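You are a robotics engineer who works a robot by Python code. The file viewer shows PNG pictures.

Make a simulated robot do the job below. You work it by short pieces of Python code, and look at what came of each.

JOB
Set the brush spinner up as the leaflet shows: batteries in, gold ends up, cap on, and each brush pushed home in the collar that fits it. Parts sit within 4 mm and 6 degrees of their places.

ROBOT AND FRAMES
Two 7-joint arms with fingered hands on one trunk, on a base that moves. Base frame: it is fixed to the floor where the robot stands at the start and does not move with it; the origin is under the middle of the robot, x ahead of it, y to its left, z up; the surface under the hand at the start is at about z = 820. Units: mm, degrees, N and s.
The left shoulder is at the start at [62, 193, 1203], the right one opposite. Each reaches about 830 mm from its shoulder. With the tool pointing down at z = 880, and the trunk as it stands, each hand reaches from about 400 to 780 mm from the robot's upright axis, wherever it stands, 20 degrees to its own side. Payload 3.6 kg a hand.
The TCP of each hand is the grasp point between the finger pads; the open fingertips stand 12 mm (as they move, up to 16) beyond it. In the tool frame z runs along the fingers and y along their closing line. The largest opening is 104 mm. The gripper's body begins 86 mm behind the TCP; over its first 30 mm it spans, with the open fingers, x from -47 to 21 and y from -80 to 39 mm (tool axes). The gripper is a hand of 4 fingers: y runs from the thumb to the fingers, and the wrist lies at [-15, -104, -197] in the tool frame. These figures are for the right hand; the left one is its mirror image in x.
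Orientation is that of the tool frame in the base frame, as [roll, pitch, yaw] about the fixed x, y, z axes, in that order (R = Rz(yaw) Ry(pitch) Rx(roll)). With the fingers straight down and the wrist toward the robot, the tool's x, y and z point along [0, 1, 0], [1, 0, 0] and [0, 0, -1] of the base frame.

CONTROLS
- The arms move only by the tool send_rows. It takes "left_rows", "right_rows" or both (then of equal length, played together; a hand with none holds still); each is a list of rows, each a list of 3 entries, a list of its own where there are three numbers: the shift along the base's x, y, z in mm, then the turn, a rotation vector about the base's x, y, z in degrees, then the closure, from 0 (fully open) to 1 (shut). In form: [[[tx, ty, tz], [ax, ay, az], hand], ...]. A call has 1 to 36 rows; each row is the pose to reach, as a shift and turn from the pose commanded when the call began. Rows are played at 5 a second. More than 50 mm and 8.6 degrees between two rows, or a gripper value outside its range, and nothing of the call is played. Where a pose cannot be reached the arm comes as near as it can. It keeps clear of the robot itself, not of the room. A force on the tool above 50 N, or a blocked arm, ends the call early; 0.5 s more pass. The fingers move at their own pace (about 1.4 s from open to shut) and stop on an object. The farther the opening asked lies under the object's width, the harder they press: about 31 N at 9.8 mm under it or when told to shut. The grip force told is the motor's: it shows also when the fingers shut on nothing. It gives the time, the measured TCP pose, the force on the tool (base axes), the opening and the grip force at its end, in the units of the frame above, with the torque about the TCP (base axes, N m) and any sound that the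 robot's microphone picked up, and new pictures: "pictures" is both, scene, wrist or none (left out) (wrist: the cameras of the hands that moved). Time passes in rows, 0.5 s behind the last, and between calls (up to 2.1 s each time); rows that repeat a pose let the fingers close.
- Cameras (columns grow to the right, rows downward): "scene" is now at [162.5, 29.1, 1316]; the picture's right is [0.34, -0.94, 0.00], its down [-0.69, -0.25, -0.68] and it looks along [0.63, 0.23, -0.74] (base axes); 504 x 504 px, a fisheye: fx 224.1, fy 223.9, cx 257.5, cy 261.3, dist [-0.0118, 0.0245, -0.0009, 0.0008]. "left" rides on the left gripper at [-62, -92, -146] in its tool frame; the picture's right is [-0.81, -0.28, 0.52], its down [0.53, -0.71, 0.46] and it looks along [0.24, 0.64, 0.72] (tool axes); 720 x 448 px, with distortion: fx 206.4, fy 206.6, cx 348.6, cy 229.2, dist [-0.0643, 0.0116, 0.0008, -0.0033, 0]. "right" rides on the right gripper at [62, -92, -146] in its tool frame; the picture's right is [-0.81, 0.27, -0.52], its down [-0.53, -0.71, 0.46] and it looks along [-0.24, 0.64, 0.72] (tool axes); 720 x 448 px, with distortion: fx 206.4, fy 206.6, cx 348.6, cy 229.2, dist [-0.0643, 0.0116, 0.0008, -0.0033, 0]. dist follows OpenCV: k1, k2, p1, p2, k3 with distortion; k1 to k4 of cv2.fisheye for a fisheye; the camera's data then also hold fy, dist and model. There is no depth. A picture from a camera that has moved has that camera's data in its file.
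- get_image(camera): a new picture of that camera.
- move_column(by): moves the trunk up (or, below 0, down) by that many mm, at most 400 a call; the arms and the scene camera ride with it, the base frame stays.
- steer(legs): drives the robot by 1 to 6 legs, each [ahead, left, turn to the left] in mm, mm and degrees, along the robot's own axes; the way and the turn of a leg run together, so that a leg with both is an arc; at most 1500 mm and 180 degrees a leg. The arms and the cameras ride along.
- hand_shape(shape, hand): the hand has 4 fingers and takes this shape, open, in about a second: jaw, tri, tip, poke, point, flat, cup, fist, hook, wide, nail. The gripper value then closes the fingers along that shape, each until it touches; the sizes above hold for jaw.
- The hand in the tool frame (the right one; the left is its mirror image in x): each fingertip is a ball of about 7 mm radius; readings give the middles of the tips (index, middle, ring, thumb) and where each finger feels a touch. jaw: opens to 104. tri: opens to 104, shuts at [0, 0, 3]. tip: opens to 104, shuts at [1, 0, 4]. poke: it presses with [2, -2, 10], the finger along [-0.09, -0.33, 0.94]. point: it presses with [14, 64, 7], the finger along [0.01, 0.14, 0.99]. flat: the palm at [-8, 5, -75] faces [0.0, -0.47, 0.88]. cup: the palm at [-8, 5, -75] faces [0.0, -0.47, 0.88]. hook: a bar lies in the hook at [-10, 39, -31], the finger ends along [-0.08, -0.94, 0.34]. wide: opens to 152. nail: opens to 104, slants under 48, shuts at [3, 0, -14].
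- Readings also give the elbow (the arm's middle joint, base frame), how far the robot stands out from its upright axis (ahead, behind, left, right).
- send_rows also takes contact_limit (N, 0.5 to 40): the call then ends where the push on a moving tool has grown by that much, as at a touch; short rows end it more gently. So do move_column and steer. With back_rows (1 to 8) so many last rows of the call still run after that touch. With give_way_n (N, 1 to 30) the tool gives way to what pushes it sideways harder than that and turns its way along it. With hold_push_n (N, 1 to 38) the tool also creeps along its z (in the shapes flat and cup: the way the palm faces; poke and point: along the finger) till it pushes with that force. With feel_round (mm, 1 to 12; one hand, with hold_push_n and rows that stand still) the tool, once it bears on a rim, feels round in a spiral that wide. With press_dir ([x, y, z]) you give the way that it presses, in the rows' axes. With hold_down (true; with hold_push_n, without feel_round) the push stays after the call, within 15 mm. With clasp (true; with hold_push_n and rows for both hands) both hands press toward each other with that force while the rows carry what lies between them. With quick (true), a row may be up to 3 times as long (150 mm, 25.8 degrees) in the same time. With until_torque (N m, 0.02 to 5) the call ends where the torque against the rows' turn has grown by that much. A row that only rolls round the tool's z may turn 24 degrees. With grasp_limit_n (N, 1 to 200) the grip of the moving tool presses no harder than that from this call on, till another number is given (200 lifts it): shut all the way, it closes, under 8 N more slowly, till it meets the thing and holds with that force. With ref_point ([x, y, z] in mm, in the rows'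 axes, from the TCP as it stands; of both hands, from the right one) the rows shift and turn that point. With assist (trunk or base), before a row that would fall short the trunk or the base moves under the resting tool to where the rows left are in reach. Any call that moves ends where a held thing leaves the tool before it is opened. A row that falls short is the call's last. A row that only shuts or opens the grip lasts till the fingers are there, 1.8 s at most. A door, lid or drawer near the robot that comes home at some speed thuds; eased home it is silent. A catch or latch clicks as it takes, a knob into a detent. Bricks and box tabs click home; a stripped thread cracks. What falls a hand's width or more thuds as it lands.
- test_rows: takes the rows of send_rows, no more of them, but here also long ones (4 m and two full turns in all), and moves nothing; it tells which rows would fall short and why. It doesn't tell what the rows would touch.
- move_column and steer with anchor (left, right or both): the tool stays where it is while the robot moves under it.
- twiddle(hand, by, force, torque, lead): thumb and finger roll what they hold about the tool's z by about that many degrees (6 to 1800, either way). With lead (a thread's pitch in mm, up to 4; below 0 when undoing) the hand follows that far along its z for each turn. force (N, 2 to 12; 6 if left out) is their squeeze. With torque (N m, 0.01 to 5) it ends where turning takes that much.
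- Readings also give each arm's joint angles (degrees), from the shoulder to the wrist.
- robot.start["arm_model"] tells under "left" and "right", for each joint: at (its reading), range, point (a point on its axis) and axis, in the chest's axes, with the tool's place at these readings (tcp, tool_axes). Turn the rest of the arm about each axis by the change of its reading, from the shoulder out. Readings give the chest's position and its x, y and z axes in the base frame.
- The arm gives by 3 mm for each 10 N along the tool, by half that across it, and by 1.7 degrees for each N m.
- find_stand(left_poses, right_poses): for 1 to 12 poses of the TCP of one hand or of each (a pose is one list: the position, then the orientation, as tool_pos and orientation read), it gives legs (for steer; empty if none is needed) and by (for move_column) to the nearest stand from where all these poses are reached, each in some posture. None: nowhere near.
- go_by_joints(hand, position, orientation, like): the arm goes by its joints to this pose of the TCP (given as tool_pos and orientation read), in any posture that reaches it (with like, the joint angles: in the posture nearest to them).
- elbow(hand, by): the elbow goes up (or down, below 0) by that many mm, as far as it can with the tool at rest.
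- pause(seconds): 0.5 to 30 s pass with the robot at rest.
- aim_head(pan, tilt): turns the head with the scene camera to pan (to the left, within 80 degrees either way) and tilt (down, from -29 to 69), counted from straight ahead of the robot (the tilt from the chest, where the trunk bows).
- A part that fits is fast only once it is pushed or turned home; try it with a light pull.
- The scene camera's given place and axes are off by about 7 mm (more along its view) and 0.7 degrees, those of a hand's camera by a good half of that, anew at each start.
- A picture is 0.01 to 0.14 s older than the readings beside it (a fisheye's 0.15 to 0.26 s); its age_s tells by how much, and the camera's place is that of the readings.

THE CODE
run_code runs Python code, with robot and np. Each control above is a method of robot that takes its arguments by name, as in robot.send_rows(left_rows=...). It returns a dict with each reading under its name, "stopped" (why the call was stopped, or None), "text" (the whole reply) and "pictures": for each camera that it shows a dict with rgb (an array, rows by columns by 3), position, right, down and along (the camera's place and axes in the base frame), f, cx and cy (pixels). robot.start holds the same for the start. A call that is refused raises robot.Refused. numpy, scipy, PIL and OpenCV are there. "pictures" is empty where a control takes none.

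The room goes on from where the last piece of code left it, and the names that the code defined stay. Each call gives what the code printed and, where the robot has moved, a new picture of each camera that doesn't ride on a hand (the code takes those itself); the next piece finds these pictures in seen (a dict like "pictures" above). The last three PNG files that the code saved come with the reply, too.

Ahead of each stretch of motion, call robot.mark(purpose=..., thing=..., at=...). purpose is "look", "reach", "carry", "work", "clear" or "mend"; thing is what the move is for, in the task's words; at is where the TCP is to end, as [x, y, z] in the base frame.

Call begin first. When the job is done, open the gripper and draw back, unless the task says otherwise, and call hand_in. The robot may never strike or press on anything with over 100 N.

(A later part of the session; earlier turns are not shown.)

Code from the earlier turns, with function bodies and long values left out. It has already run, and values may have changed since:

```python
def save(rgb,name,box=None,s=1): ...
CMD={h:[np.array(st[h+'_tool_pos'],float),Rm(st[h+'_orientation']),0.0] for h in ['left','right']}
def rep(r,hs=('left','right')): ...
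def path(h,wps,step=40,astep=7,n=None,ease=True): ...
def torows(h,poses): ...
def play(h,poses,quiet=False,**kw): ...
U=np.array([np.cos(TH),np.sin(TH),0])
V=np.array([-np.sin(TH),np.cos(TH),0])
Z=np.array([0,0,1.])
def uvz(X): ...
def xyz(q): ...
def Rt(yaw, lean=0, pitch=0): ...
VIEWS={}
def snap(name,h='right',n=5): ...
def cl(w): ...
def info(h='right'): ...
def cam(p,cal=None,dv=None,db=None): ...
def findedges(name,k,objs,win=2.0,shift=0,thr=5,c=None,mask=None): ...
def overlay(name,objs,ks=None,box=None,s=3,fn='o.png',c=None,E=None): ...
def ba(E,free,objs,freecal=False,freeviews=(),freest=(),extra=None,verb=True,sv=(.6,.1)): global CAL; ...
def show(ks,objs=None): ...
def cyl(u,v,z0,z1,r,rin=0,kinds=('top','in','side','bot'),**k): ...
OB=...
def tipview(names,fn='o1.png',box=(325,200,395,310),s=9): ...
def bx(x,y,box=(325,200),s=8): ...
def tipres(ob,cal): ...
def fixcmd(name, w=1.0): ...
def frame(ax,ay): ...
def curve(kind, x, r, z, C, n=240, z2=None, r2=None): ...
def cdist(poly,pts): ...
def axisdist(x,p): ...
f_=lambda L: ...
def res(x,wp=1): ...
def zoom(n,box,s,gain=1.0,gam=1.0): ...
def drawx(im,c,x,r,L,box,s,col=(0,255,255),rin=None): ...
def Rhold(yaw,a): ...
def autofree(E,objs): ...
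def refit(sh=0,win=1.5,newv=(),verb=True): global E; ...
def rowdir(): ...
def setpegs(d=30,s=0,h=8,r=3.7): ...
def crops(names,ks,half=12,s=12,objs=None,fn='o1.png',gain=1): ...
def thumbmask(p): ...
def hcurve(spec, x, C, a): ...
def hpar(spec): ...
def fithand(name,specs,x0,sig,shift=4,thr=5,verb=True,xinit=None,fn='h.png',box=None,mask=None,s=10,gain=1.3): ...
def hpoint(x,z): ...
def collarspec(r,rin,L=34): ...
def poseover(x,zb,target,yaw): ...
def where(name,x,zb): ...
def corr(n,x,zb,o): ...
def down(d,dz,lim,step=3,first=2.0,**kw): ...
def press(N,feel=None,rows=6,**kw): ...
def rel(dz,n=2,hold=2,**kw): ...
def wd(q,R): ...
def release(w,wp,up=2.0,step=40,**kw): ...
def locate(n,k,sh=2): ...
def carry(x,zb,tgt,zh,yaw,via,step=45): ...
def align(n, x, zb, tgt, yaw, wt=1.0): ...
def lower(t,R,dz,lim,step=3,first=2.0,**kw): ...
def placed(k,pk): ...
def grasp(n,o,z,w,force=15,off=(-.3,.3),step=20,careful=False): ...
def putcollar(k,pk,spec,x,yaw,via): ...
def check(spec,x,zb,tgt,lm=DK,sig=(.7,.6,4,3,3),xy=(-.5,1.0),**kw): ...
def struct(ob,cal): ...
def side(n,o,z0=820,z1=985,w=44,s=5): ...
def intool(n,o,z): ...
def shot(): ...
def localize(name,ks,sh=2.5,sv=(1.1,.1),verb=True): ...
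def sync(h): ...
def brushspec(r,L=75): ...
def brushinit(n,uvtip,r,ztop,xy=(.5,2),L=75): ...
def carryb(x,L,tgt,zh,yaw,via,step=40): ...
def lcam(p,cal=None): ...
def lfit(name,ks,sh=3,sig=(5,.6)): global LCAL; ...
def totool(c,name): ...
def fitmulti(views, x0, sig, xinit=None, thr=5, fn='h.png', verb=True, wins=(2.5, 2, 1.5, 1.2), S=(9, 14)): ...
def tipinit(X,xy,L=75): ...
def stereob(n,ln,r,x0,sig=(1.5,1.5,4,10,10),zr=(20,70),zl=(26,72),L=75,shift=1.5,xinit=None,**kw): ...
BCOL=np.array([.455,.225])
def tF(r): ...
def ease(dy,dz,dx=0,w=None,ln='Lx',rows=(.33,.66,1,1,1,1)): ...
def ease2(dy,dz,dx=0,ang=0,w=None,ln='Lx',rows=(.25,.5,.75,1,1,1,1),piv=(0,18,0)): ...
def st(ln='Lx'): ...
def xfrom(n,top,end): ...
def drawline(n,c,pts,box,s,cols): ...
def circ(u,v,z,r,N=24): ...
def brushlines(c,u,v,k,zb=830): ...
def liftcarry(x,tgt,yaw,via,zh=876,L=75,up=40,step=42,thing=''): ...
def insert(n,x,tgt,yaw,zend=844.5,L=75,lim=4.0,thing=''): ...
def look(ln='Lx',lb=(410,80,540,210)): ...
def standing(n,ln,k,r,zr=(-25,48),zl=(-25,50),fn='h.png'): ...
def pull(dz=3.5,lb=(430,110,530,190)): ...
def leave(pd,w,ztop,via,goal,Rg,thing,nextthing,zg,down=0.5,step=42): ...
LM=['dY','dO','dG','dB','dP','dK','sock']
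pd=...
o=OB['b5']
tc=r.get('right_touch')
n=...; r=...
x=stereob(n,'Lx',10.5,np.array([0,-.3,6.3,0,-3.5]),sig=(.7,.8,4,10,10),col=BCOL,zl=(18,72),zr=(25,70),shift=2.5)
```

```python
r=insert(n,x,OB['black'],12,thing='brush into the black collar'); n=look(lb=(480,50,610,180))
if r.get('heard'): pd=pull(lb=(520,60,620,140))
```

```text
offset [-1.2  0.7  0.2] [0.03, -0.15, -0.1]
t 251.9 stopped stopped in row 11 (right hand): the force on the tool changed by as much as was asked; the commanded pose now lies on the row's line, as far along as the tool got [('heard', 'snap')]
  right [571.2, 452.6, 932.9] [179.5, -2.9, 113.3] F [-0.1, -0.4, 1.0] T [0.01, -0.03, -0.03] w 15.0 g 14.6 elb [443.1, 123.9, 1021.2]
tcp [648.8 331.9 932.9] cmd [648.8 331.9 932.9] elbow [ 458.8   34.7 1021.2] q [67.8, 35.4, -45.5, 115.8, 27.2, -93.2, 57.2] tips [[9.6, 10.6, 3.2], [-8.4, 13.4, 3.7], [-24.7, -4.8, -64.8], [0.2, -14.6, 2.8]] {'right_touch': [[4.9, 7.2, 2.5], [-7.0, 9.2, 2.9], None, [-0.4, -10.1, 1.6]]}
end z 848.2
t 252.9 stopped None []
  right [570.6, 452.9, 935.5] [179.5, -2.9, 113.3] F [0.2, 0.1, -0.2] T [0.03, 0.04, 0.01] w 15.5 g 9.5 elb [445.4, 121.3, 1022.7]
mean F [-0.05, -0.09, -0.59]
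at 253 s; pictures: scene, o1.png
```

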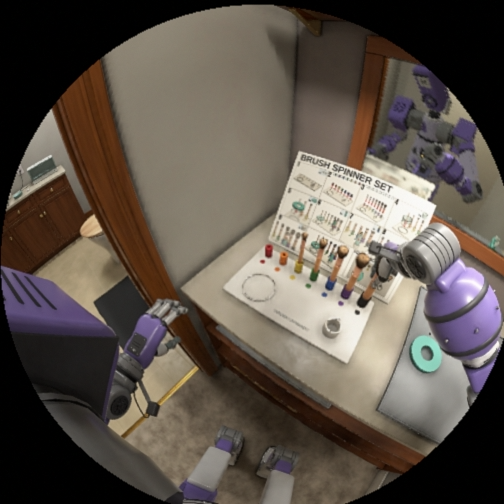

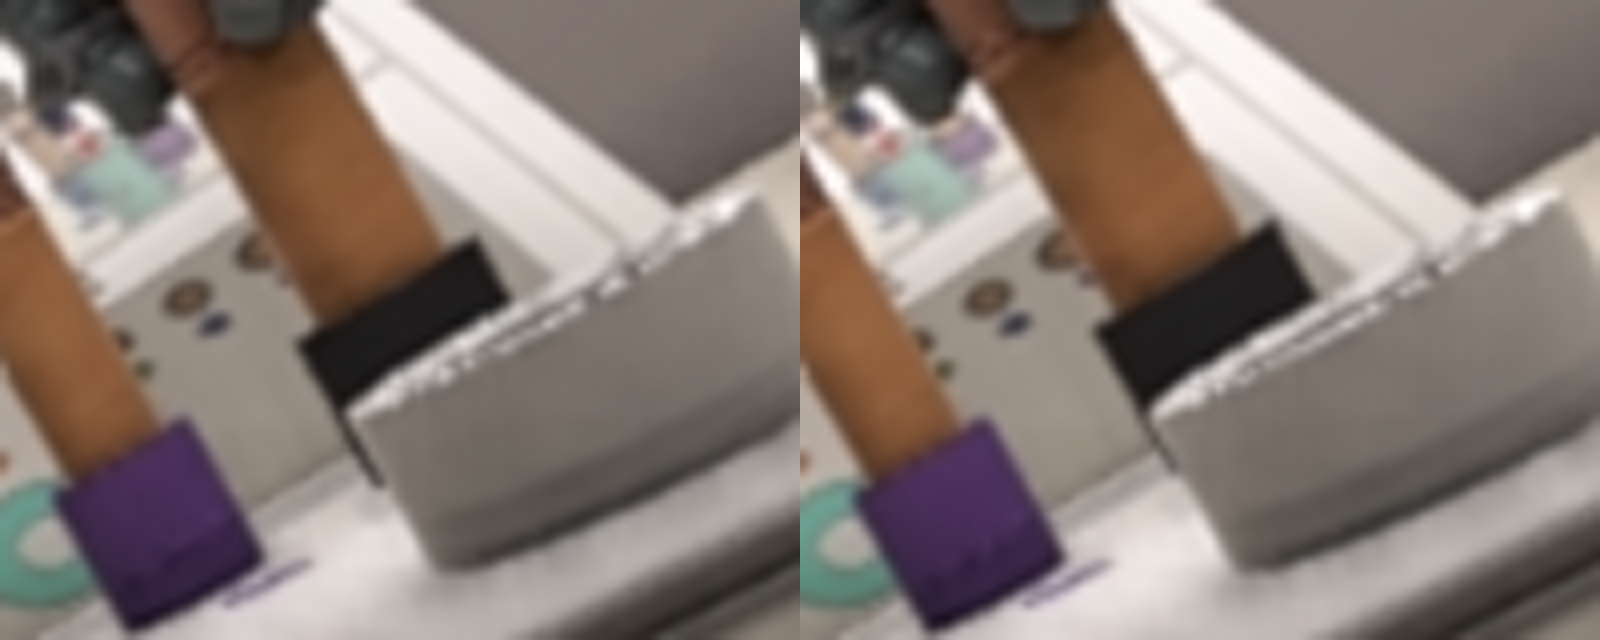

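```python
for k,p in VIEWS.items():
    if p.get('h')=='right' and 'tips' in p and k.startswith('R') and k[1:].isdigit() and int(k[1:])>38:
        print(k,np.round(uvz(p['tcp'])).astype(int).tolist(),p['width'],np.array(p['tips']).tolist())
```

```text
R39 [583, -13, 887] 41.5 [[8.6, 27.5, 2.9], [-8.7, 27.8, 2.9], [-24.7, -7.3, -55.1], [-0.4, -29.2, 2.4]]
R40 [584, -14, 858] 17.7 [[9.3, 13.7, 4.1], [-9.3, 15.3, 4.6], [-26.2, -7.6, -59.7], [0.8, -16.8, 3.3]]
R41 [645, 380, 876] 17.0 [[8.9, 13.1, 3.6], [-9.2, 14.3, 3.9], [-24.9, -4.4, -65.2], [0.2, -17.8, 2.7]]
R42 [644, 383, 860] 16.9 [[8.9, 13.1, 3.6], [-9.2, 14.3, 3.9], [-24.9, -4.4, -65.2], [0.2, -17.8, 2.7]]
R43 [644, 383, 893] 39.7 [[9.2, 26.6, 4.4], [-8.4, 27.0, 3.5], [-24.6, -6.1, -56.5], [-0.1, -27.8, 2.4]]
R44 [683, -248, 901] 41.4 [[8.8, 28.3, 4.1], [-8.3, 27.9, 4.0], [-24.6, -6.1, -56.5], [0.4, -28.7, 3.9]]
R45 [684, -253, 856] 22.2 [[9.0, 17.1, 3.9], [-9.2, 17.0, 2.4], [-24.9, -7.4, -60.7], [0.0, -18.2, 1.8]]
R46 [645, 329, 874] 21.1 [[9.8, 16.9, 4.0], [-9.3, 16.9, 3.4], [-25.0, -4.1, -66.0], [0.0, -18.2, 1.8]]
R47 [647, 329, 859] 21.2 [[9.8, 16.9, 4.0], [-8.6, 17.0, 3.2], [-25.0, -4.1, -66.0], [0.0, -18.2, 1.8]]
R48 [644, 329, 894] 42.4 [[9.1, 27.7, 3.5], [-7.8, 28.0, 4.1], [-25.2, -7.3, -55.4], [-0.2, -29.7, 3.3]]
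R49 [764, -6, 955] 31.6 [[9.4, 22.6, 2.8], [-8.2, 21.9, 3.8], [-25.2, -7.3, -55.4], [0.0, -22.1, 2.7]]
R50 [761, -6, 890] 0.7 [[7.7, -0.2, 2.1], [-9.3, 1.5, 0.7], [-24.8, -7.4, -57.1], [-0.1, -4.4, 0.9]]
R51 [762, -5, 938] 92.8 [[0.3, 58.4, 1.8], [-9.3, -3.4, -44.7], [-25.7, -6.8, -55.6], [-0.4, -58.6, 1.8]]
R52 [765, -7, 914] 22.9 [[1.0, 16.2, 3.7], [-9.7, -3.6, -46.7], [-25.0, -6.5, -54.9], [-0.3, -19.7, 3.0]]
R53 [766, -8, 915] 2.2 [[2.1, 6.4, 4.7], [-9.5, -4.4, -53.1], [-25.3, -7.1, -61.1], [-5.2, -8.7, 1.6]]
R54 [746, -9, 972] 2.2 [[2.2, 5.5, 3.0], [-8.8, -2.2, -59.3], [-25.3, -4.1, -65.8], [4.7, -3.8, 1.5]]
R55 [745, -9, 972] 0.0 [[1.4, 4.8, 4.1], [-8.2, -4.6, -52.0], [-25.1, -7.0, -59.3], [-0.6, -5.0, 1.4]]
R56 [766, 113, 965] 33.5 [[8.9, 23.1, 3.9], [-9.4, 23.0, 2.3], [-24.8, -7.8, -55.7], [-0.5, -23.9, 2.4]]
R57 [762, 113, 898] 2.3 [[8.4, 9.1, 3.8], [-8.5, 0.5, 1.7], [-24.3, -6.2, -56.7], [-0.5, -7.7, 2.4]]
R58 [742, 121, 950] 1.1 [[8.9, 9.4, 4.3], [-9.0, 0.4, 2.3], [-24.5, -3.7, -66.4], [-1.1, -7.3, 3.0]]
R59 [639, 525, 944] 0.5 [[9.1, 4.9, 3.1], [-10.5, -1.1, 1.7], [-24.5, -3.7, -66.4], [1.2, -1.7, 0.0]]
R60 [631, 524, 947] 0.0 [[9.1, 4.9, 3.1], [-10.5, -1.1, 1.7], [-24.5, -3.7, -66.4], [1.2, -1.7, 0.0]]
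R61 [628, 525, 919] 0.0 [[9.5, 4.4, 2.9], [-9.1, -1.5, 1.4], [-24.5, -3.7, -66.4], [1.2, -1.7, 0.0]]
R62 [629, 526, 922] 0.0 [[9.2, 5.4, 4.3], [-9.5, -0.5, 1.8], [-24.5, -3.7, -66.4], [1.1, -0.7, 1.1]]
R63 [629, 523, 911] 17.8 [[9.0, 17.2, 4.6], [-9.4, 15.4, 3.2], [-24.6, -7.0, -55.7], [0.4, -15.2, 2.9]]
R64 [632, 525, 911] 13.3 [[9.3, 14.5, 4.5], [-9.0, 12.0, 3.1], [-24.6, -7.0, -55.7], [0.4, -15.2, 2.9]]
R65 [634, 526, 910] 14.0 [[8.3, 14.1, 3.8], [-9.0, 12.0, 3.1], [-24.6, -7.0, -55.7], [0.4, -15.2, 2.9]]
R66 [635, 525, 908] 13.5 [[8.8, 12.3, 4.4], [-9.0, 12.0, 3.1], [-24.6, -7.0, -55.7], [0.4, -15.2, 2.9]]
R67 [635, 525, 908] 13.5 [[8.8, 12.3, 4.4], [-9.0, 12.0, 3.1], [-24.6, -7.0, -55.7], [0.4, -15.2, 2.9]]
R68 [637, 523, 909] 14.1 [[7.8, 11.9, 2.4], [-9.2, 16.9, 4.9], [-24.6, -7.0, -55.7], [0.4, -15.2, 2.9]]
R69 [636, 524, 908] 14.3 [[9.2, 13.0, 4.2], [-8.5, 13.5, 4.6], [-24.6, -7.0, -55.7], [0.4, -15.2, 2.9]]
R70 [638, 525, 902] 14.4 [[8.2, 13.9, 4.4], [-8.2, 13.0, 4.3], [-24.6, -7.0, -55.7], [0.4, -15.2, 2.9]]
R71 [765, -245, 973] 34.4 [[8.8, 24.8, 4.9], [-8.1, 25.5, 4.1], [-24.6, -7.0, -55.7], [0.1, -26.1, 3.1]]
R72 [765, -247, 903] 8.1 [[8.0, 7.1, 3.2], [-9.2, 9.6, 3.4], [-24.8, -7.3, -59.4], [-0.6, -10.8, 1.0]]
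R73 [640, 478, 950] 8.0 [[8.7, 6.7, 3.3], [-9.2, 9.6, 3.4], [-25.0, -4.4, -65.2], [0.3, -9.4, 1.8]]
R74 [639, 483, 921] 8.1 [[8.7, 6.7, 3.3], [-9.2, 9.6, 3.4], [-25.0, -4.4, -65.2], [0.3, -9.4, 1.8]]
R75 [765, -68, 985] 41.8 [[9.5, 27.8, 4.0], [-7.3, 28.0, 4.6], [-24.7, -7.3, -55.9], [0.2, -28.7, 3.4]]
R76 [763, -66, 907] 10.2 [[9.0, 11.3, 3.7], [-9.2, 10.3, 3.7], [-24.8, -6.4, -61.7], [1.1, -11.1, 2.1]]
R77 [640, 430, 952] 8.7 [[8.5, 10.0, 3.6], [-9.2, 10.3, 3.7], [-25.7, -3.9, -66.3], [-0.1, -12.8, 3.1]]
R78 [641, 430, 925] 9.2 [[8.5, 10.0, 3.6], [-9.2, 10.3, 3.7], [-25.7, -3.9, -66.3], [-0.1, -12.8, 3.1]]
R79 [767, 55, 988] 46.3 [[8.4, 30.1, 3.9], [-7.7, 30.5, 2.3], [-25.1, -6.2, -56.6], [-0.4, -30.8, 2.9]]
R80 [765, 54, 912] 16.3 [[8.8, 13.3, 4.1], [-9.2, 13.0, 3.0], [-24.3, -6.4, -59.7], [0.0, -12.7, 1.8]]
R81 [645, 380, 958] 14.5 [[8.1, 12.7, 3.8], [-10.1, 13.3, 4.5], [-24.8, -3.7, -66.0], [0.0, -12.7, 1.8]]
R82 [642, 382, 932] 13.1 [[8.1, 12.7, 3.8], [-10.1, 13.3, 4.5], [-24.8, -3.7, -66.0], [0.0, -12.7, 1.8]]
R83 [766, -128, 990] 49.6 [[9.9, 32.1, 3.9], [-9.4, 32.2, 3.3], [-25.3, -7.5, -55.3], [-0.7, -33.2, 1.8]]
R84 [766, -126, 915] 15.9 [[9.2, 11.3, 3.1], [-9.1, 14.2, 3.6], [-25.2, -7.4, -60.1], [0.7, -15.8, 2.1]]
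R85 [645, 335, 962] 16.8 [[7.9, 11.6, 3.5], [-8.0, 12.9, 3.4], [-24.7, -4.8, -64.8], [-0.8, -16.9, 1.8]]
R86 [649, 332, 933] 15.0 [[9.6, 10.6, 3.2], [-8.4, 13.4, 3.7], [-24.7, -4.8, -64.8], [0.2, -14.6, 2.8]]
at 253 s; pictures: none, as the robot has not moved
```

```python
o=OB['b6']
r=leave(pd,50,1012,[([660,220,1025],Rt(9,4)),([695,20,1020],Rt(-3,6)),([752,-160,995],Rt(-14,8))],[o['u'],o['v'],972],Rt(-15,8),'brush in the black collar','brush for the orange collar',929)
if r:
    r=robot.hand_shape(shape='tip',hand='right'); rep(r,('right',)); CMD['right'][2]=0.; info()
    n=shot(); localize(n,['b6','ring','neck','body','cap','bat1','bat2','bowl'])
    c=cam(VIEWS[n]); L=sum([brushlines(c,OB[k]['u'],OB[k]['v'],k) for k in('b6',)],[])
    save(drawline(n,c,L,(290,230,390,310),12,[(0,255,0)]*len(L)),'o1.png'); save(zoom(n,(160,100,560,420),3),'o2.png')
```

```text
t 256.0 stopped None []
  right [571.4, 441.4, 1013.3] [179.8, -2.8, 112.8] F [-0.7, 0.1, -0.1] T [0.0, 0.01, 0.01] w 50.1 g 0.1 elb [469.6, 136.3, 1054.3]
t 259.4 stopped None []
  right [785.9, -32.6, 970.6] [179.8, -7.8, 86.3] F [-0.5, 0.3, -0.1] T [0.02, 0.02, 0.0] w 50.1 g 0.0 elb [391.1, -61.1, 1125.6]
tcp [ 764.3 -186.   970.6] cmd [ 766.1 -186.2  972. ] elbow [ 371.5 -136.6 1125.6] q [45.1, 72.6, -1.0, 63.8, 68.0, -62.1, 10.1] tips [[8.9, 31.5, 4.0], [-8.7, 31.9, 4.0], [-24.7, -7.4, -54.6], [0.1, -33.0, 3.0]] {}
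t 260.3 stopped None []
  right [786.0, -32.4, 970.5] [179.8, -7.8, 86.2] F [0.0, -0.3, 0.5] T [0.02, 0.02, 0.04] w 103.5 g 0.1 elb [391.1, -61.1, 1125.6]
tcp [ 764.4 -185.8  970.5] cmd [ 766.1 -186.2  972. ] elbow [ 371.5 -136.6 1125.6] q [45.0, 72.6, -1.0, 64.0, 67.9, -62.0, 10.3] tips [[-0.4, 58.0, 2.4], [-8.9, -4.4, -42.8], [-24.7, -7.4, -54.6], [0.5, -58.9, 2.3]] {}
localized on 5 [0.96, 0.68, -0.64, 0.01, -0.01, 0.09]
at 260 s; pictures: scene, o1.png, o2.png
```

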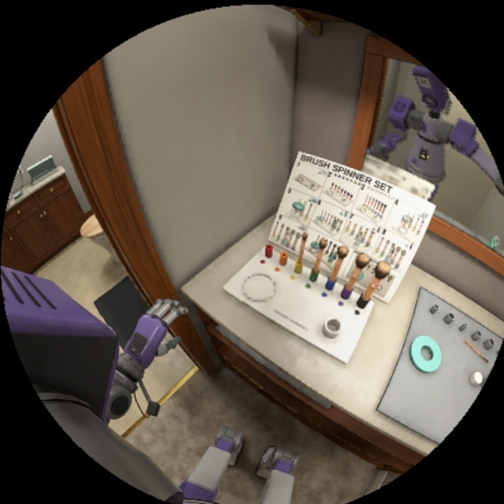

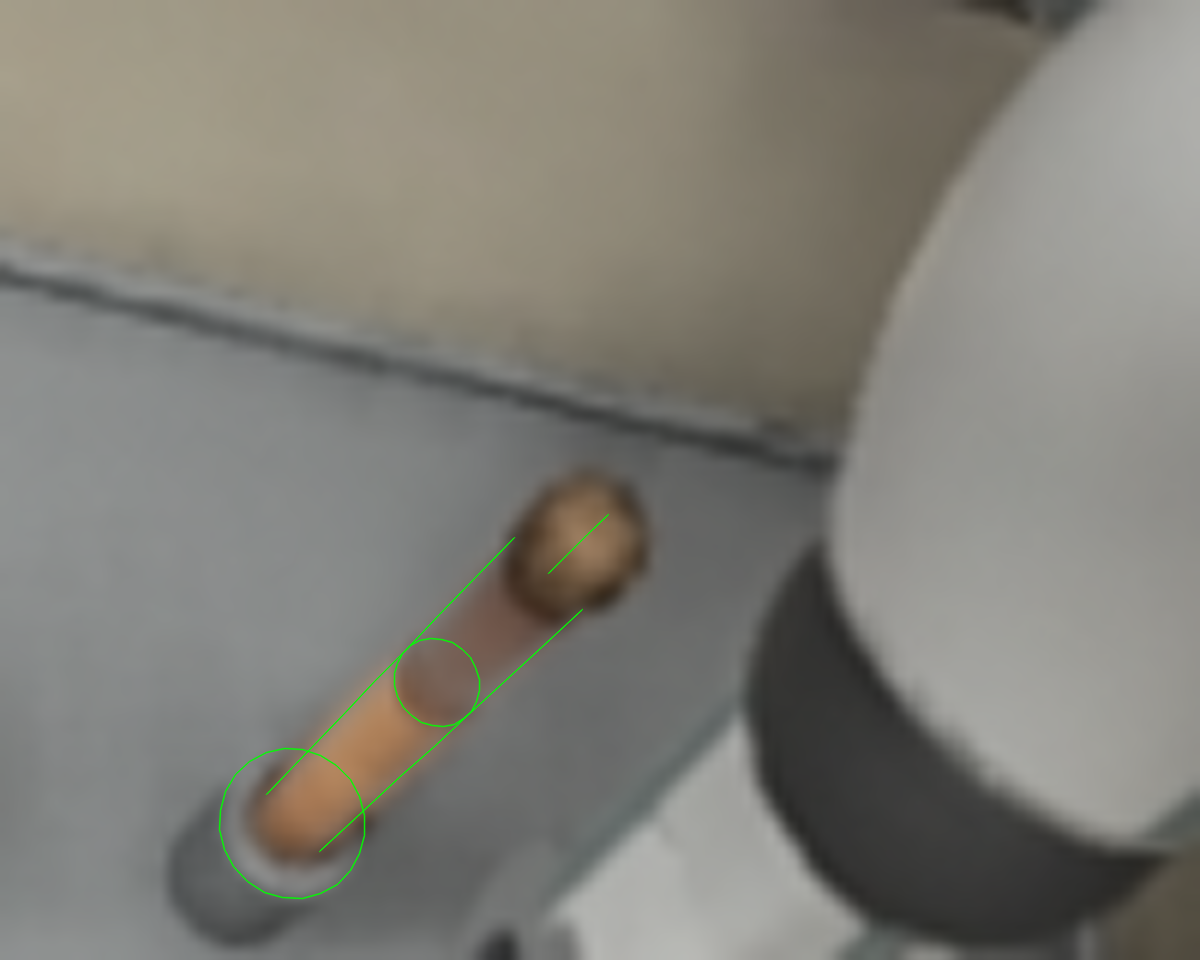

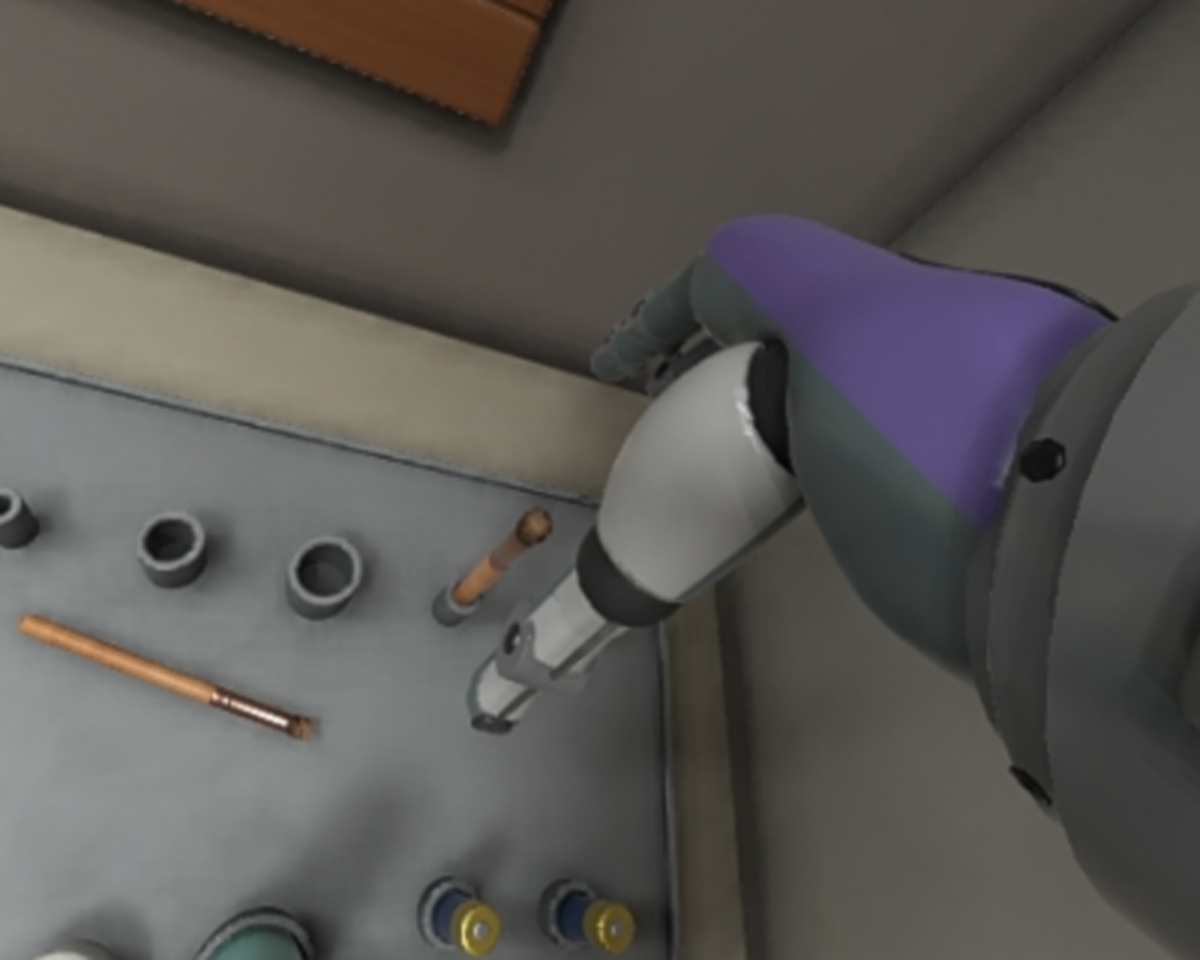

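```python
fixcmd(n); o=OB['b6']; R=CMD['right'][1]; d=R@[0.6,-0.6,3.5]; d[2]=0; t=xyz([o['u'],o['v'],928])-d
p0=CMD['right'][0]
ps=[(p0+(t-p0)*s,R,cl(w)) for s,w in zip([.1,.28,.5,.72,.9,1,1],[90,75,60,45,32,22,22])]
r=play('right',ps); info()
n=shot(); localize(n,['neck','body','cap','bat1','bat2','bowl'])
c=cam(VIEWS[n]); L=brushlines(c,o['u'],o['v'],'b6'); print(intool(n,o,924.5))
save(drawline(n,c,L,(290,215,400,315),11,[(0,255,0)]*len(L)),'o1.png')
```

```text
offset [-0.6  0.3 -1.2] [-0.18, -0.13, -0.05]
t 262.2 stopped None []
  right [787.9, -34.5, 929.0] [179.8, -7.8, 86.2] F [0.5, -0.2, 0.3] T [-0.03, 0.01, -0.03] w 24.8 g 3.0 elb [388.4, -54.3, 1105.6]
tcp [ 765.9 -188.2  929. ] cmd [ 766.4 -187.4  928. ] elbow [ 370.2 -129.4 1105.6] q [43.1, 69.2, -1.3, 60.9, 67.0, -57.5, 8.0] tips [[0.4, 17.6, 2.5], [-8.9, -3.9, -47.6], [-24.7, -7.4, -54.6], [-0.5, -18.8, 1.5]] {}
localized on 3 [0.57, 0.21, -1.8, 0.03, -0.02, 0.02]
[ 1.5 -1.   3.2]
at 262 s; pictures: scene, o1.png
```

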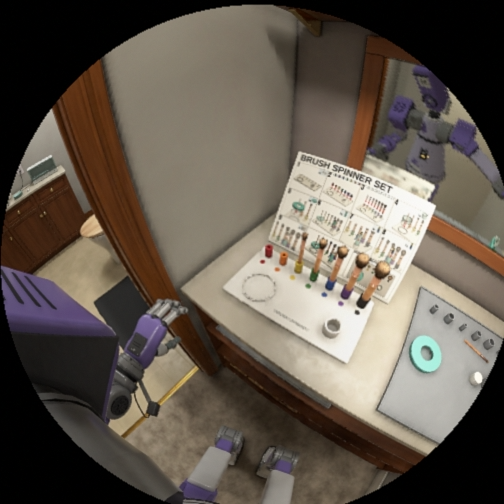

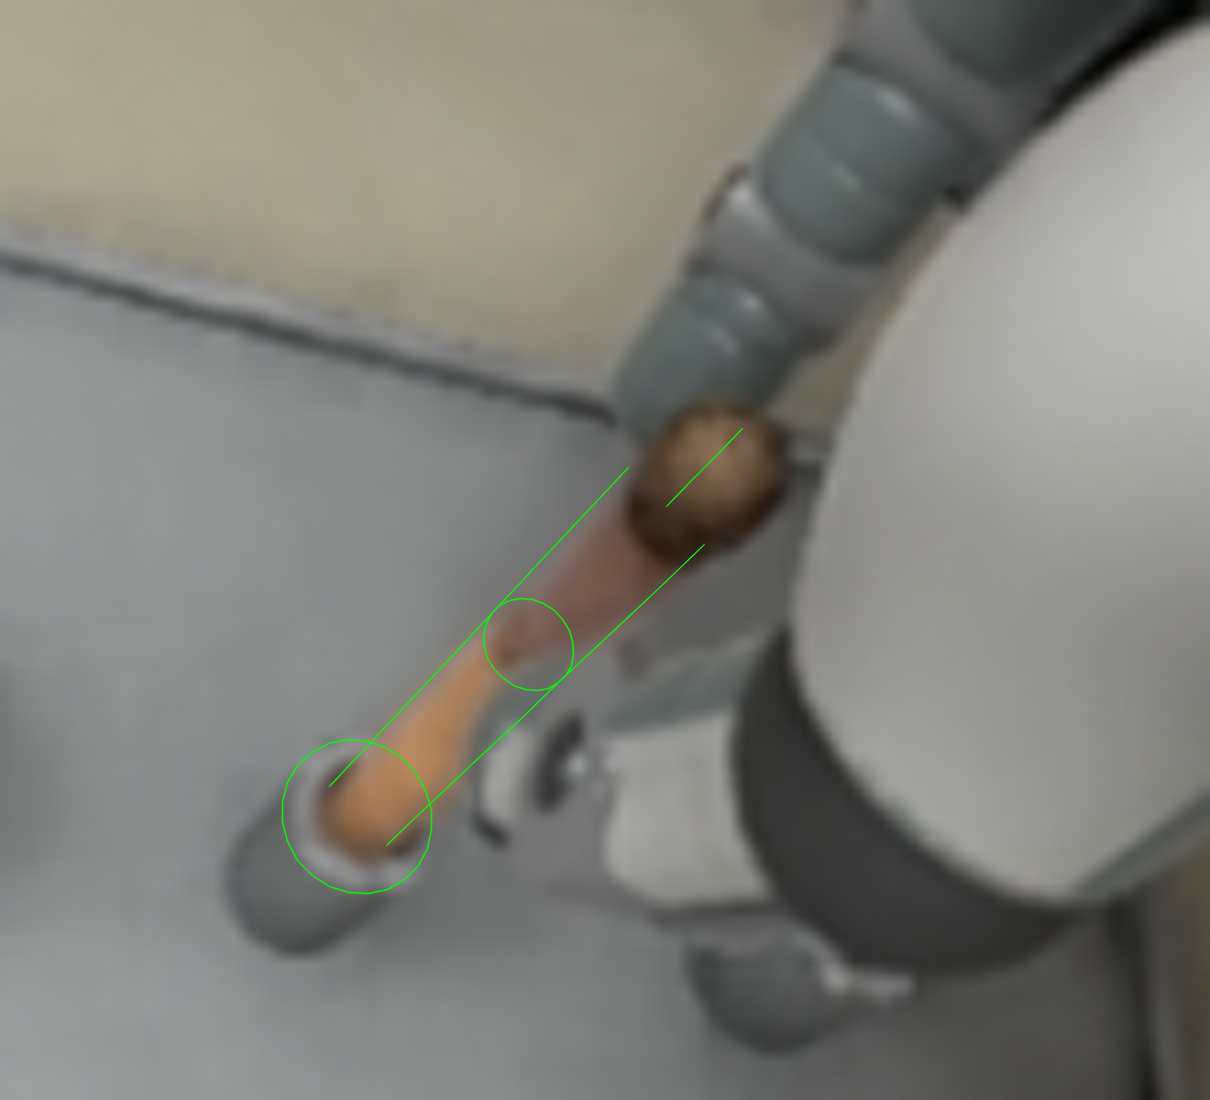

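```python
p0,R,c_=CMD['right']
r=play('right',[(p0,R,cl(2.5))],grasp_limit_n=6.5); info()
r=robot.pause(seconds=1.0); rep(r,('right',)); info()
n=shot(); localize(n,['neck','body','cap','bat1','bat2','bowl'])
c=cam(VIEWS[n]); L=brushlines(c,o['u'],o['v'],'b6'); print(intool(n,o,924.5))
save(drawline(n,c,L,(290,215,400,315),11,[(0,255,0)]*len(L)),'o1.png')
```

```text
t 263.5 stopped None []
  right [787.9, -34.5, 929.2] [179.8, -7.8, 86.2] F [-0.6, -0.4, -0.1] T [0.03, -0.01, -0.02] w 9.5 g 5.9 elb [388.4, -54.3, 1105.6]
tcp [ 765.9 -188.2  929.2] cmd [ 766.4 -187.4  928. ] elbow [ 370.2 -129.4 1105.6] q [43.1, 69.2, -1.3, 61.0, 67.0, -57.5, 8.1] tips [[1.4, 8.3, 2.5], [-8.9, -4.5, -51.6], [-25.0, -6.8, -58.8], [0.2, -11.1, 2.2]] {'right_touch': [[0.3, 2.5, 2.1], None, None, [1.3, -4.8, 0.8]]}
t 264.5 stopped None []
  right [787.9, -34.5, 929.2] [179.8, -7.8, 86.2] F [0.0, -0.1, -0.1] T [0.01, 0.0, -0.02] w 8.1 g 6.6 elb [388.4, -54.3, 1105.6]
tcp [ 765.9 -188.2  929.2] cmd [ 766.4 -187.4  928. ] elbow [ 370.2 -129.4 1105.6] q [43.1, 69.2, -1.3, 61.0, 67.0, -57.5, 8.1] tips [[1.1, 8.3, 4.0], [-9.1, -3.2, -57.4], [-24.7, -3.4, -66.0], [0.2, -11.1, 2.2]] {'right_touch': [[0.9, 3.2, 4.5], None, None, [1.7, -4.7, 2.2]]}
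localized on 3 [0.59, 0.22, -1.81, 0.02, -0.03, 0.03]
[ 1.5 -1.   3.4]
at 264 s; pictures: scene, o1.png
```

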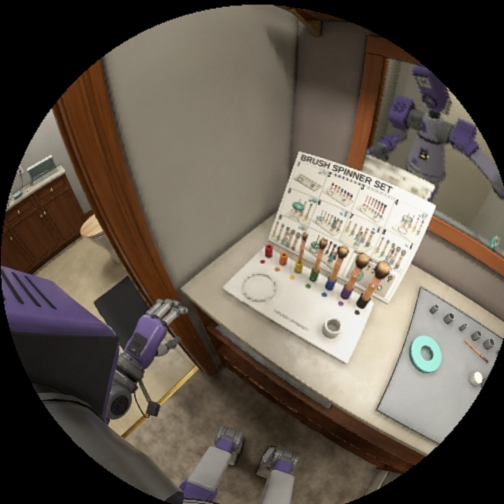

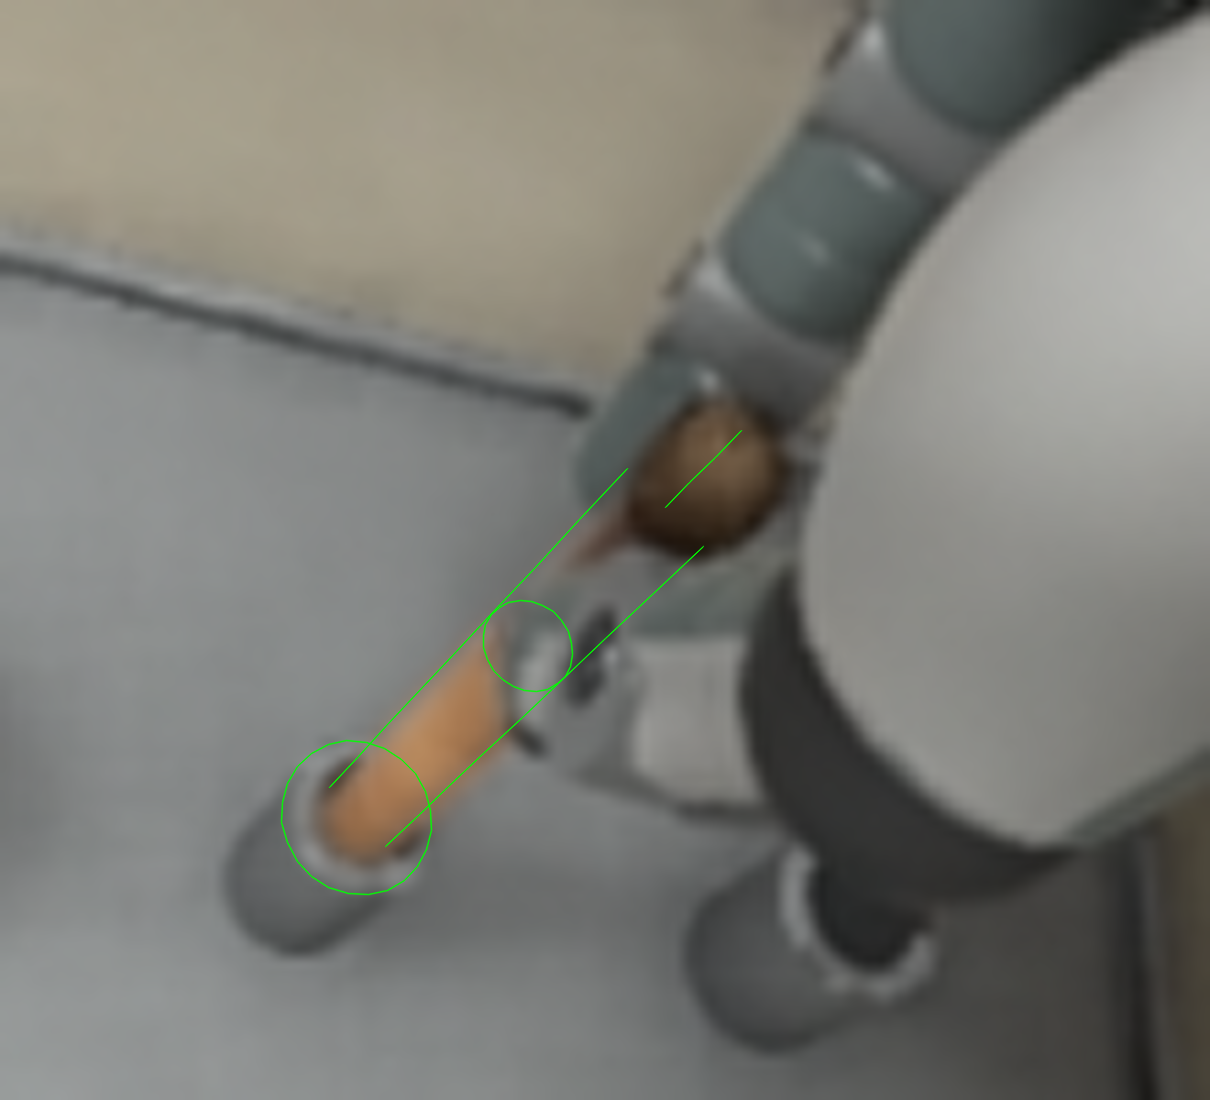

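```python
x=xfrom(n,[o['u'],o['v']-.4,905],[o['u'],o['v']-.2,830]); print(x)
r=liftcarry(x,OB['orange'],38,[([745,-160,1000],-14),([705,-10,1012],-5),([635,160,1012],6),([590,320,1012],17),([586,480,1010],30),([603,566,998],37)],thing='brush for the orange collar') if False else None
def liftcarry(x,tgt,yaw,via,zh=876,L=75,up=40,step=42,thing='',last=None,dry=False):
    p0,R0,c_=CMD['right']; t,R=poseover(x,L,[tgt['u'],tgt['v'],zh],yaw); ax=hpoint(x,L)[1]
    first=[(p0+Z*z,R0,c_) for z in (5,15,28,up)]
    old=list(CMD['right']); CMD['right']=list(first[-1])
    wp=[(xyz(q),Rhold(y,ax),None) for q,y in via]+[(t+(Z*14-V*25 if last is None else last),R,None),(t,R,None)]
    ps=first+path('right',wp,step); CMD['right']=old
    tx=robot.test_rows(right_rows=torows('right',ps))['text']
    if dry or not tx.startswith('every'): print(len(ps),tx); print([np.round(uvz(p[0])).astype(int).tolist() for p in ps]); return None
    robot.mark(purpose='carry',thing=thing,at=(t-Z*(zh-847)).tolist())
    r=play('right',ps); info(); return r
viaO=[([745,-160,1000],-14),([705,-10,1012],-5),([635,160,1012],6),([590,320,1012],17),([586,480,1010],30),([594,560,1000],37)]
liftcarry(x,OB['orange'],38,viaO,thing='brush for the orange collar',last=Z*10-U*16,dry=True)
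```

```text
[ 1.  -0.9 19.3  0.2 -7.8]
26 every row is in reach
right fingertips at the last pose, as now bent (base frame): [[515.0, 700.0, 971.0], [522.0, 680.0, 1031.0], [534.0, 668.0, 1036.0], [504.0, 685.0, 972.0]]
[[766, -187, 933], [766, -187, 943], [766, -187, 956], [766, -187, 968], [756, -177, 986], [740, -149, 1002], [728, -112, 1007], [719, -69, 1010], [710, -26, 1012], [697, 13, 1012], [681, 52, 1012], [664, 90, 1012], [647, 128, 1012], [633, 167, 1012], [619, 206, 1012], [606, 246, 1012], [596, 286, 1012], [589, 326, 1012], [586, 367, 1012], [584, 409, 1011], [585, 451, 1011], [587, 493, 1009], [590, 536, 1005], [601, 570, 995], [626, 580, 980], [637, 579, 974]]
at 264 s; pictures: scene
```

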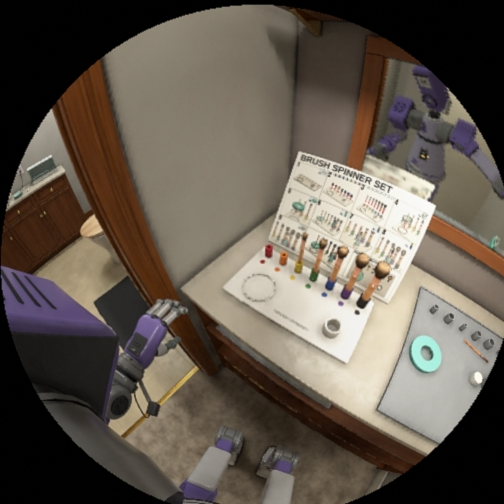

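```python
r=liftcarry(x,OB['orange'],38,viaO,thing='brush for the orange collar',last=Z*10-U*16)
if r:
    n=shot(); snap('Lx','left',6); localize(n,['dY','dO','dG','dB','dR','red','orange']); _=lfit('Lx',['red','orange','yellow','green','blue','purple'])
    save(np.hstack([zoom(n,(280,205,400,325),7,1.2,.85),zoom('Lx',(370,100,490,220),7)]),'o1.png')
    x2=stereob(n,'Lx',4.3,x,col=BCOL,zr=(12,70),zl=(5,72),shift=3)
```

```text
t 270.1 stopped None []
  right [510.5, 690.4, 974.8] [180.0, -8.0, 139.5] F [0.3, 0.7, -0.8] T [0.03, 0.01, 0.02] w 8.1 g 6.1 elb [442.5, 313.4, 1073.1]
tcp [635.9 577.  974.8] cmd [636.7 579.4 973.7] elbow [ 495.3  220.6 1073.1] q [87.2, 3.1, -54.7, 78.4, 36.1, -78.8, 39.0] tips [[1.1, 8.3, 4.0], [-9.6, -2.2, -59.0], [-24.7, -3.4, -66.0], [1.0, -10.8, 1.7]] {'right_touch': [[1.1, 4.3, 3.1], None, None, [0.8, -5.3, 2.5]]}
localized on 7 [-0.24, 0.6, -0.46, -0.05, -0.02, 0.03]
left cam [-1.5, 2.92, -3.36, -0.24, -0.61, -0.16] n 248 med 0.13
stereo [-0.61, -0.85, 18.77, 2.41, -6.52] sd [0.8 1.3 0.5 0.9 0.6] n [np.int64(68), np.int64(76)] med 0.31
end [631.5 576.8 877.5] tilt [-2.8 -0.4]
at 270 s; pictures: scene, o1.png, h.png
```

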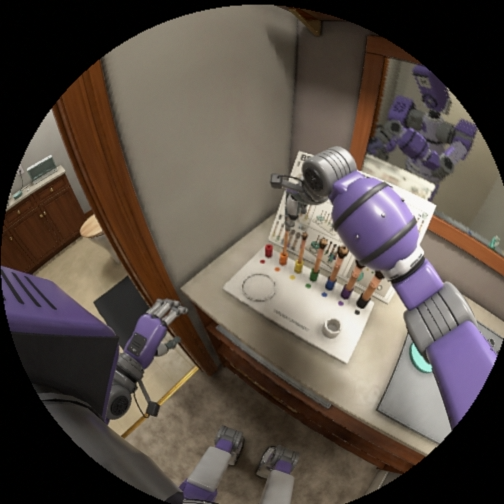

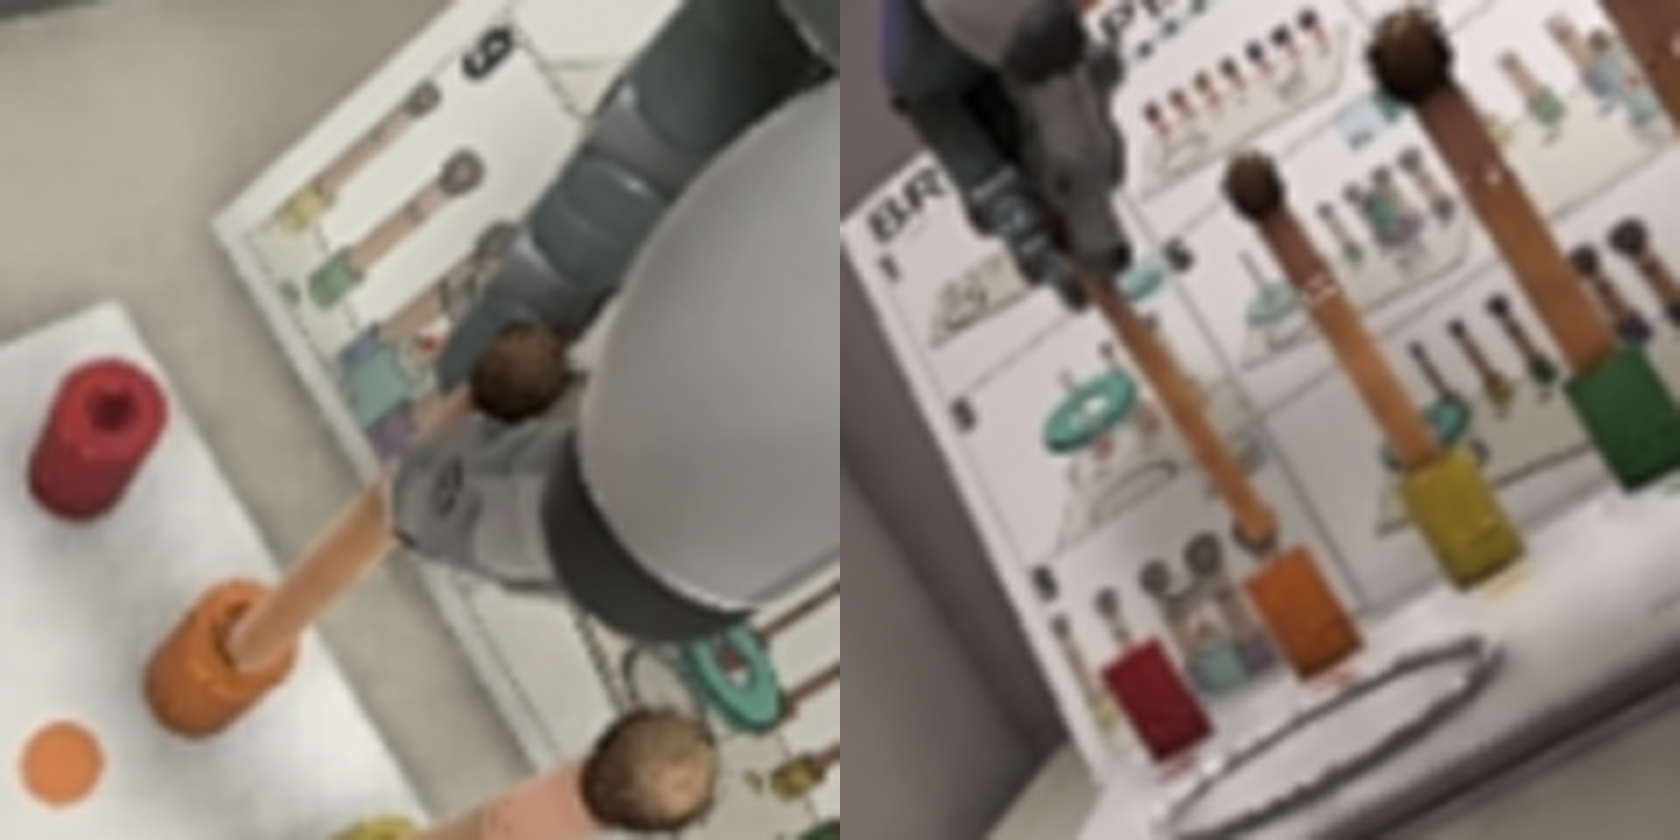

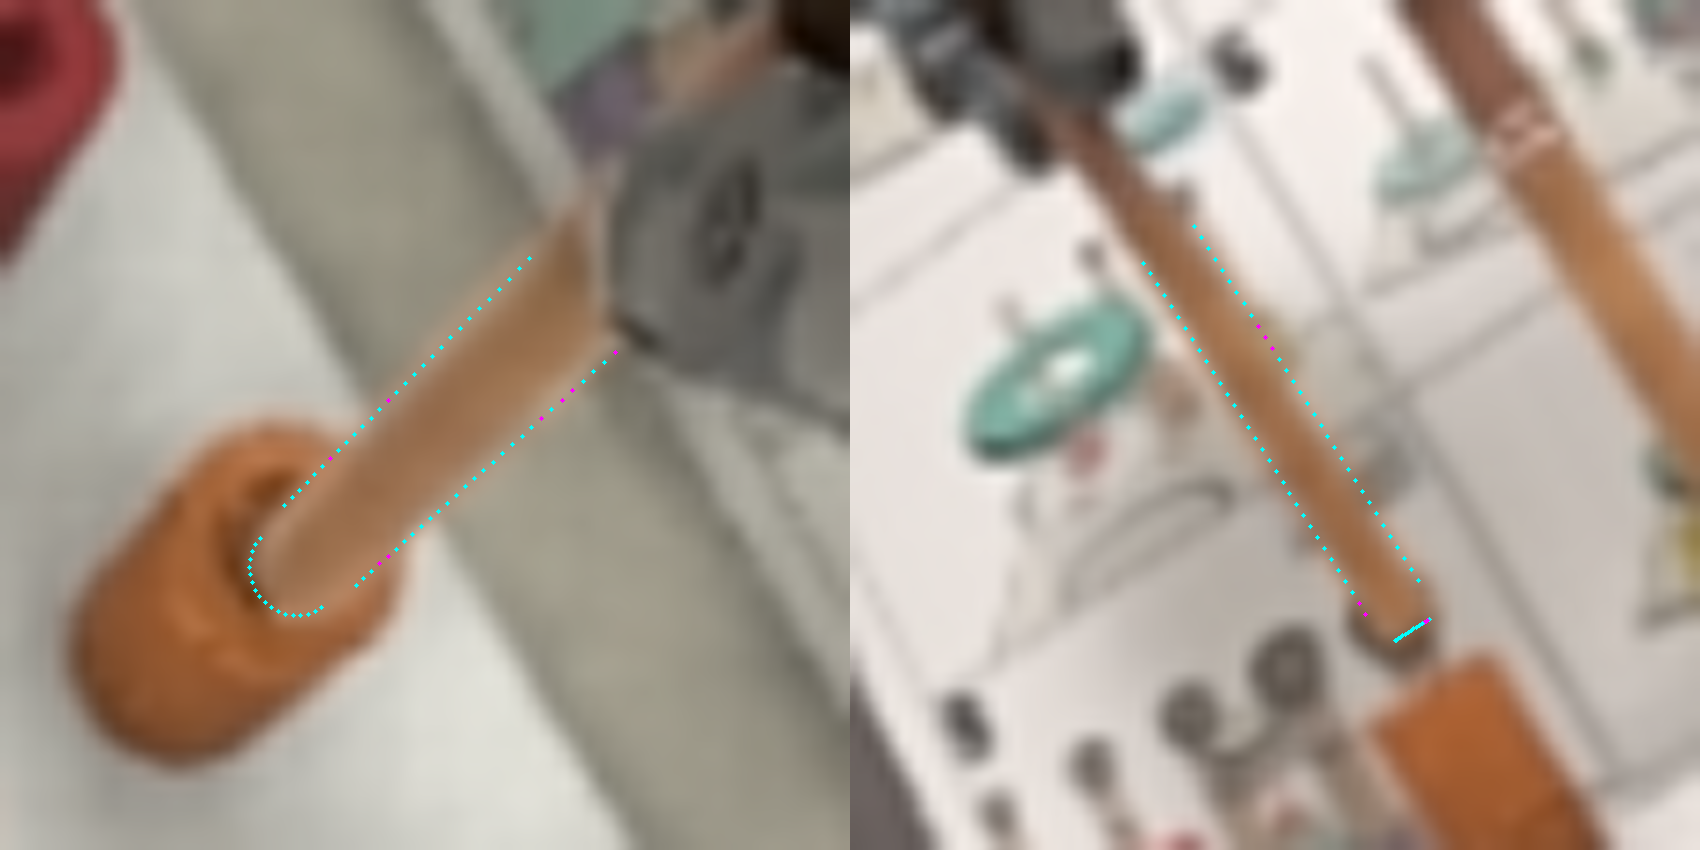

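```python
x=x2; t,R,z=align(n,x,75,OB['orange'],38); c_=CMD['right'][2]
robot.mark(purpose='work',thing='brush into the orange collar',at=(t-Z*(z-847)).tolist())
r=play('right',[(t-Z*1.5,R,c_),(t-Z*(z-873),R,c_)]); info()
n=shot(); snap('Lx','left',6); localize(n,['dY','dO','dG','dB','dR','red']); _=lfit('Lx',['red','orange','yellow','green','blue','purple'])
x2=stereob(n,'Lx',4.3,x,col=BCOL,zr=(12,66),zl=(5,70),shift=2)
```

```text
offset [ 0.  -1.2  1. ] [-0.11, 0.34, 0.23]
t 270.7 stopped None []
  right [508.1, 694.5, 969.9] [177.5, -6.5, 139.3] F [-0.1, 0.6, 0.9] T [0.0, 0.02, 0.01] w 8.1 g 6.6 elb [440.2, 313.7, 1066.1]
tcp [634.3 581.5 969.9] cmd [635.5 580.6 970.4] elbow [ 493.1  221.4 1066.1] q [86.1, 3.3, -56.1, 80.4, 32.5, -77.9, 40.9] tips [[1.1, 8.3, 4.0], [-9.6, -2.2, -59.0], [-24.7, -3.4, -66.0], [1.0, -10.8, 1.7]] {'right_touch': [[0.6, 4.5, 2.9], None, None, [1.4, -4.4, 2.7]]}
localized on 6 [1.09, 0.01, 0.11, -0.03, -0.05, 0.04]
left cam [-1.48, 2.91, -3.95, -0.21, -0.66, -0.16] n 250 med 0.14
stereo [-0.87, 0.27, 24.95, 1.72, -7.08] sd [0.8 1.3 0.5 0.8 0.5] n [np.int64(65), np.int64(78)] med 0.21
end [638.1 580.8 866.9] tilt [1. 0.]
at 271 s; pictures: scene, h.png
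```

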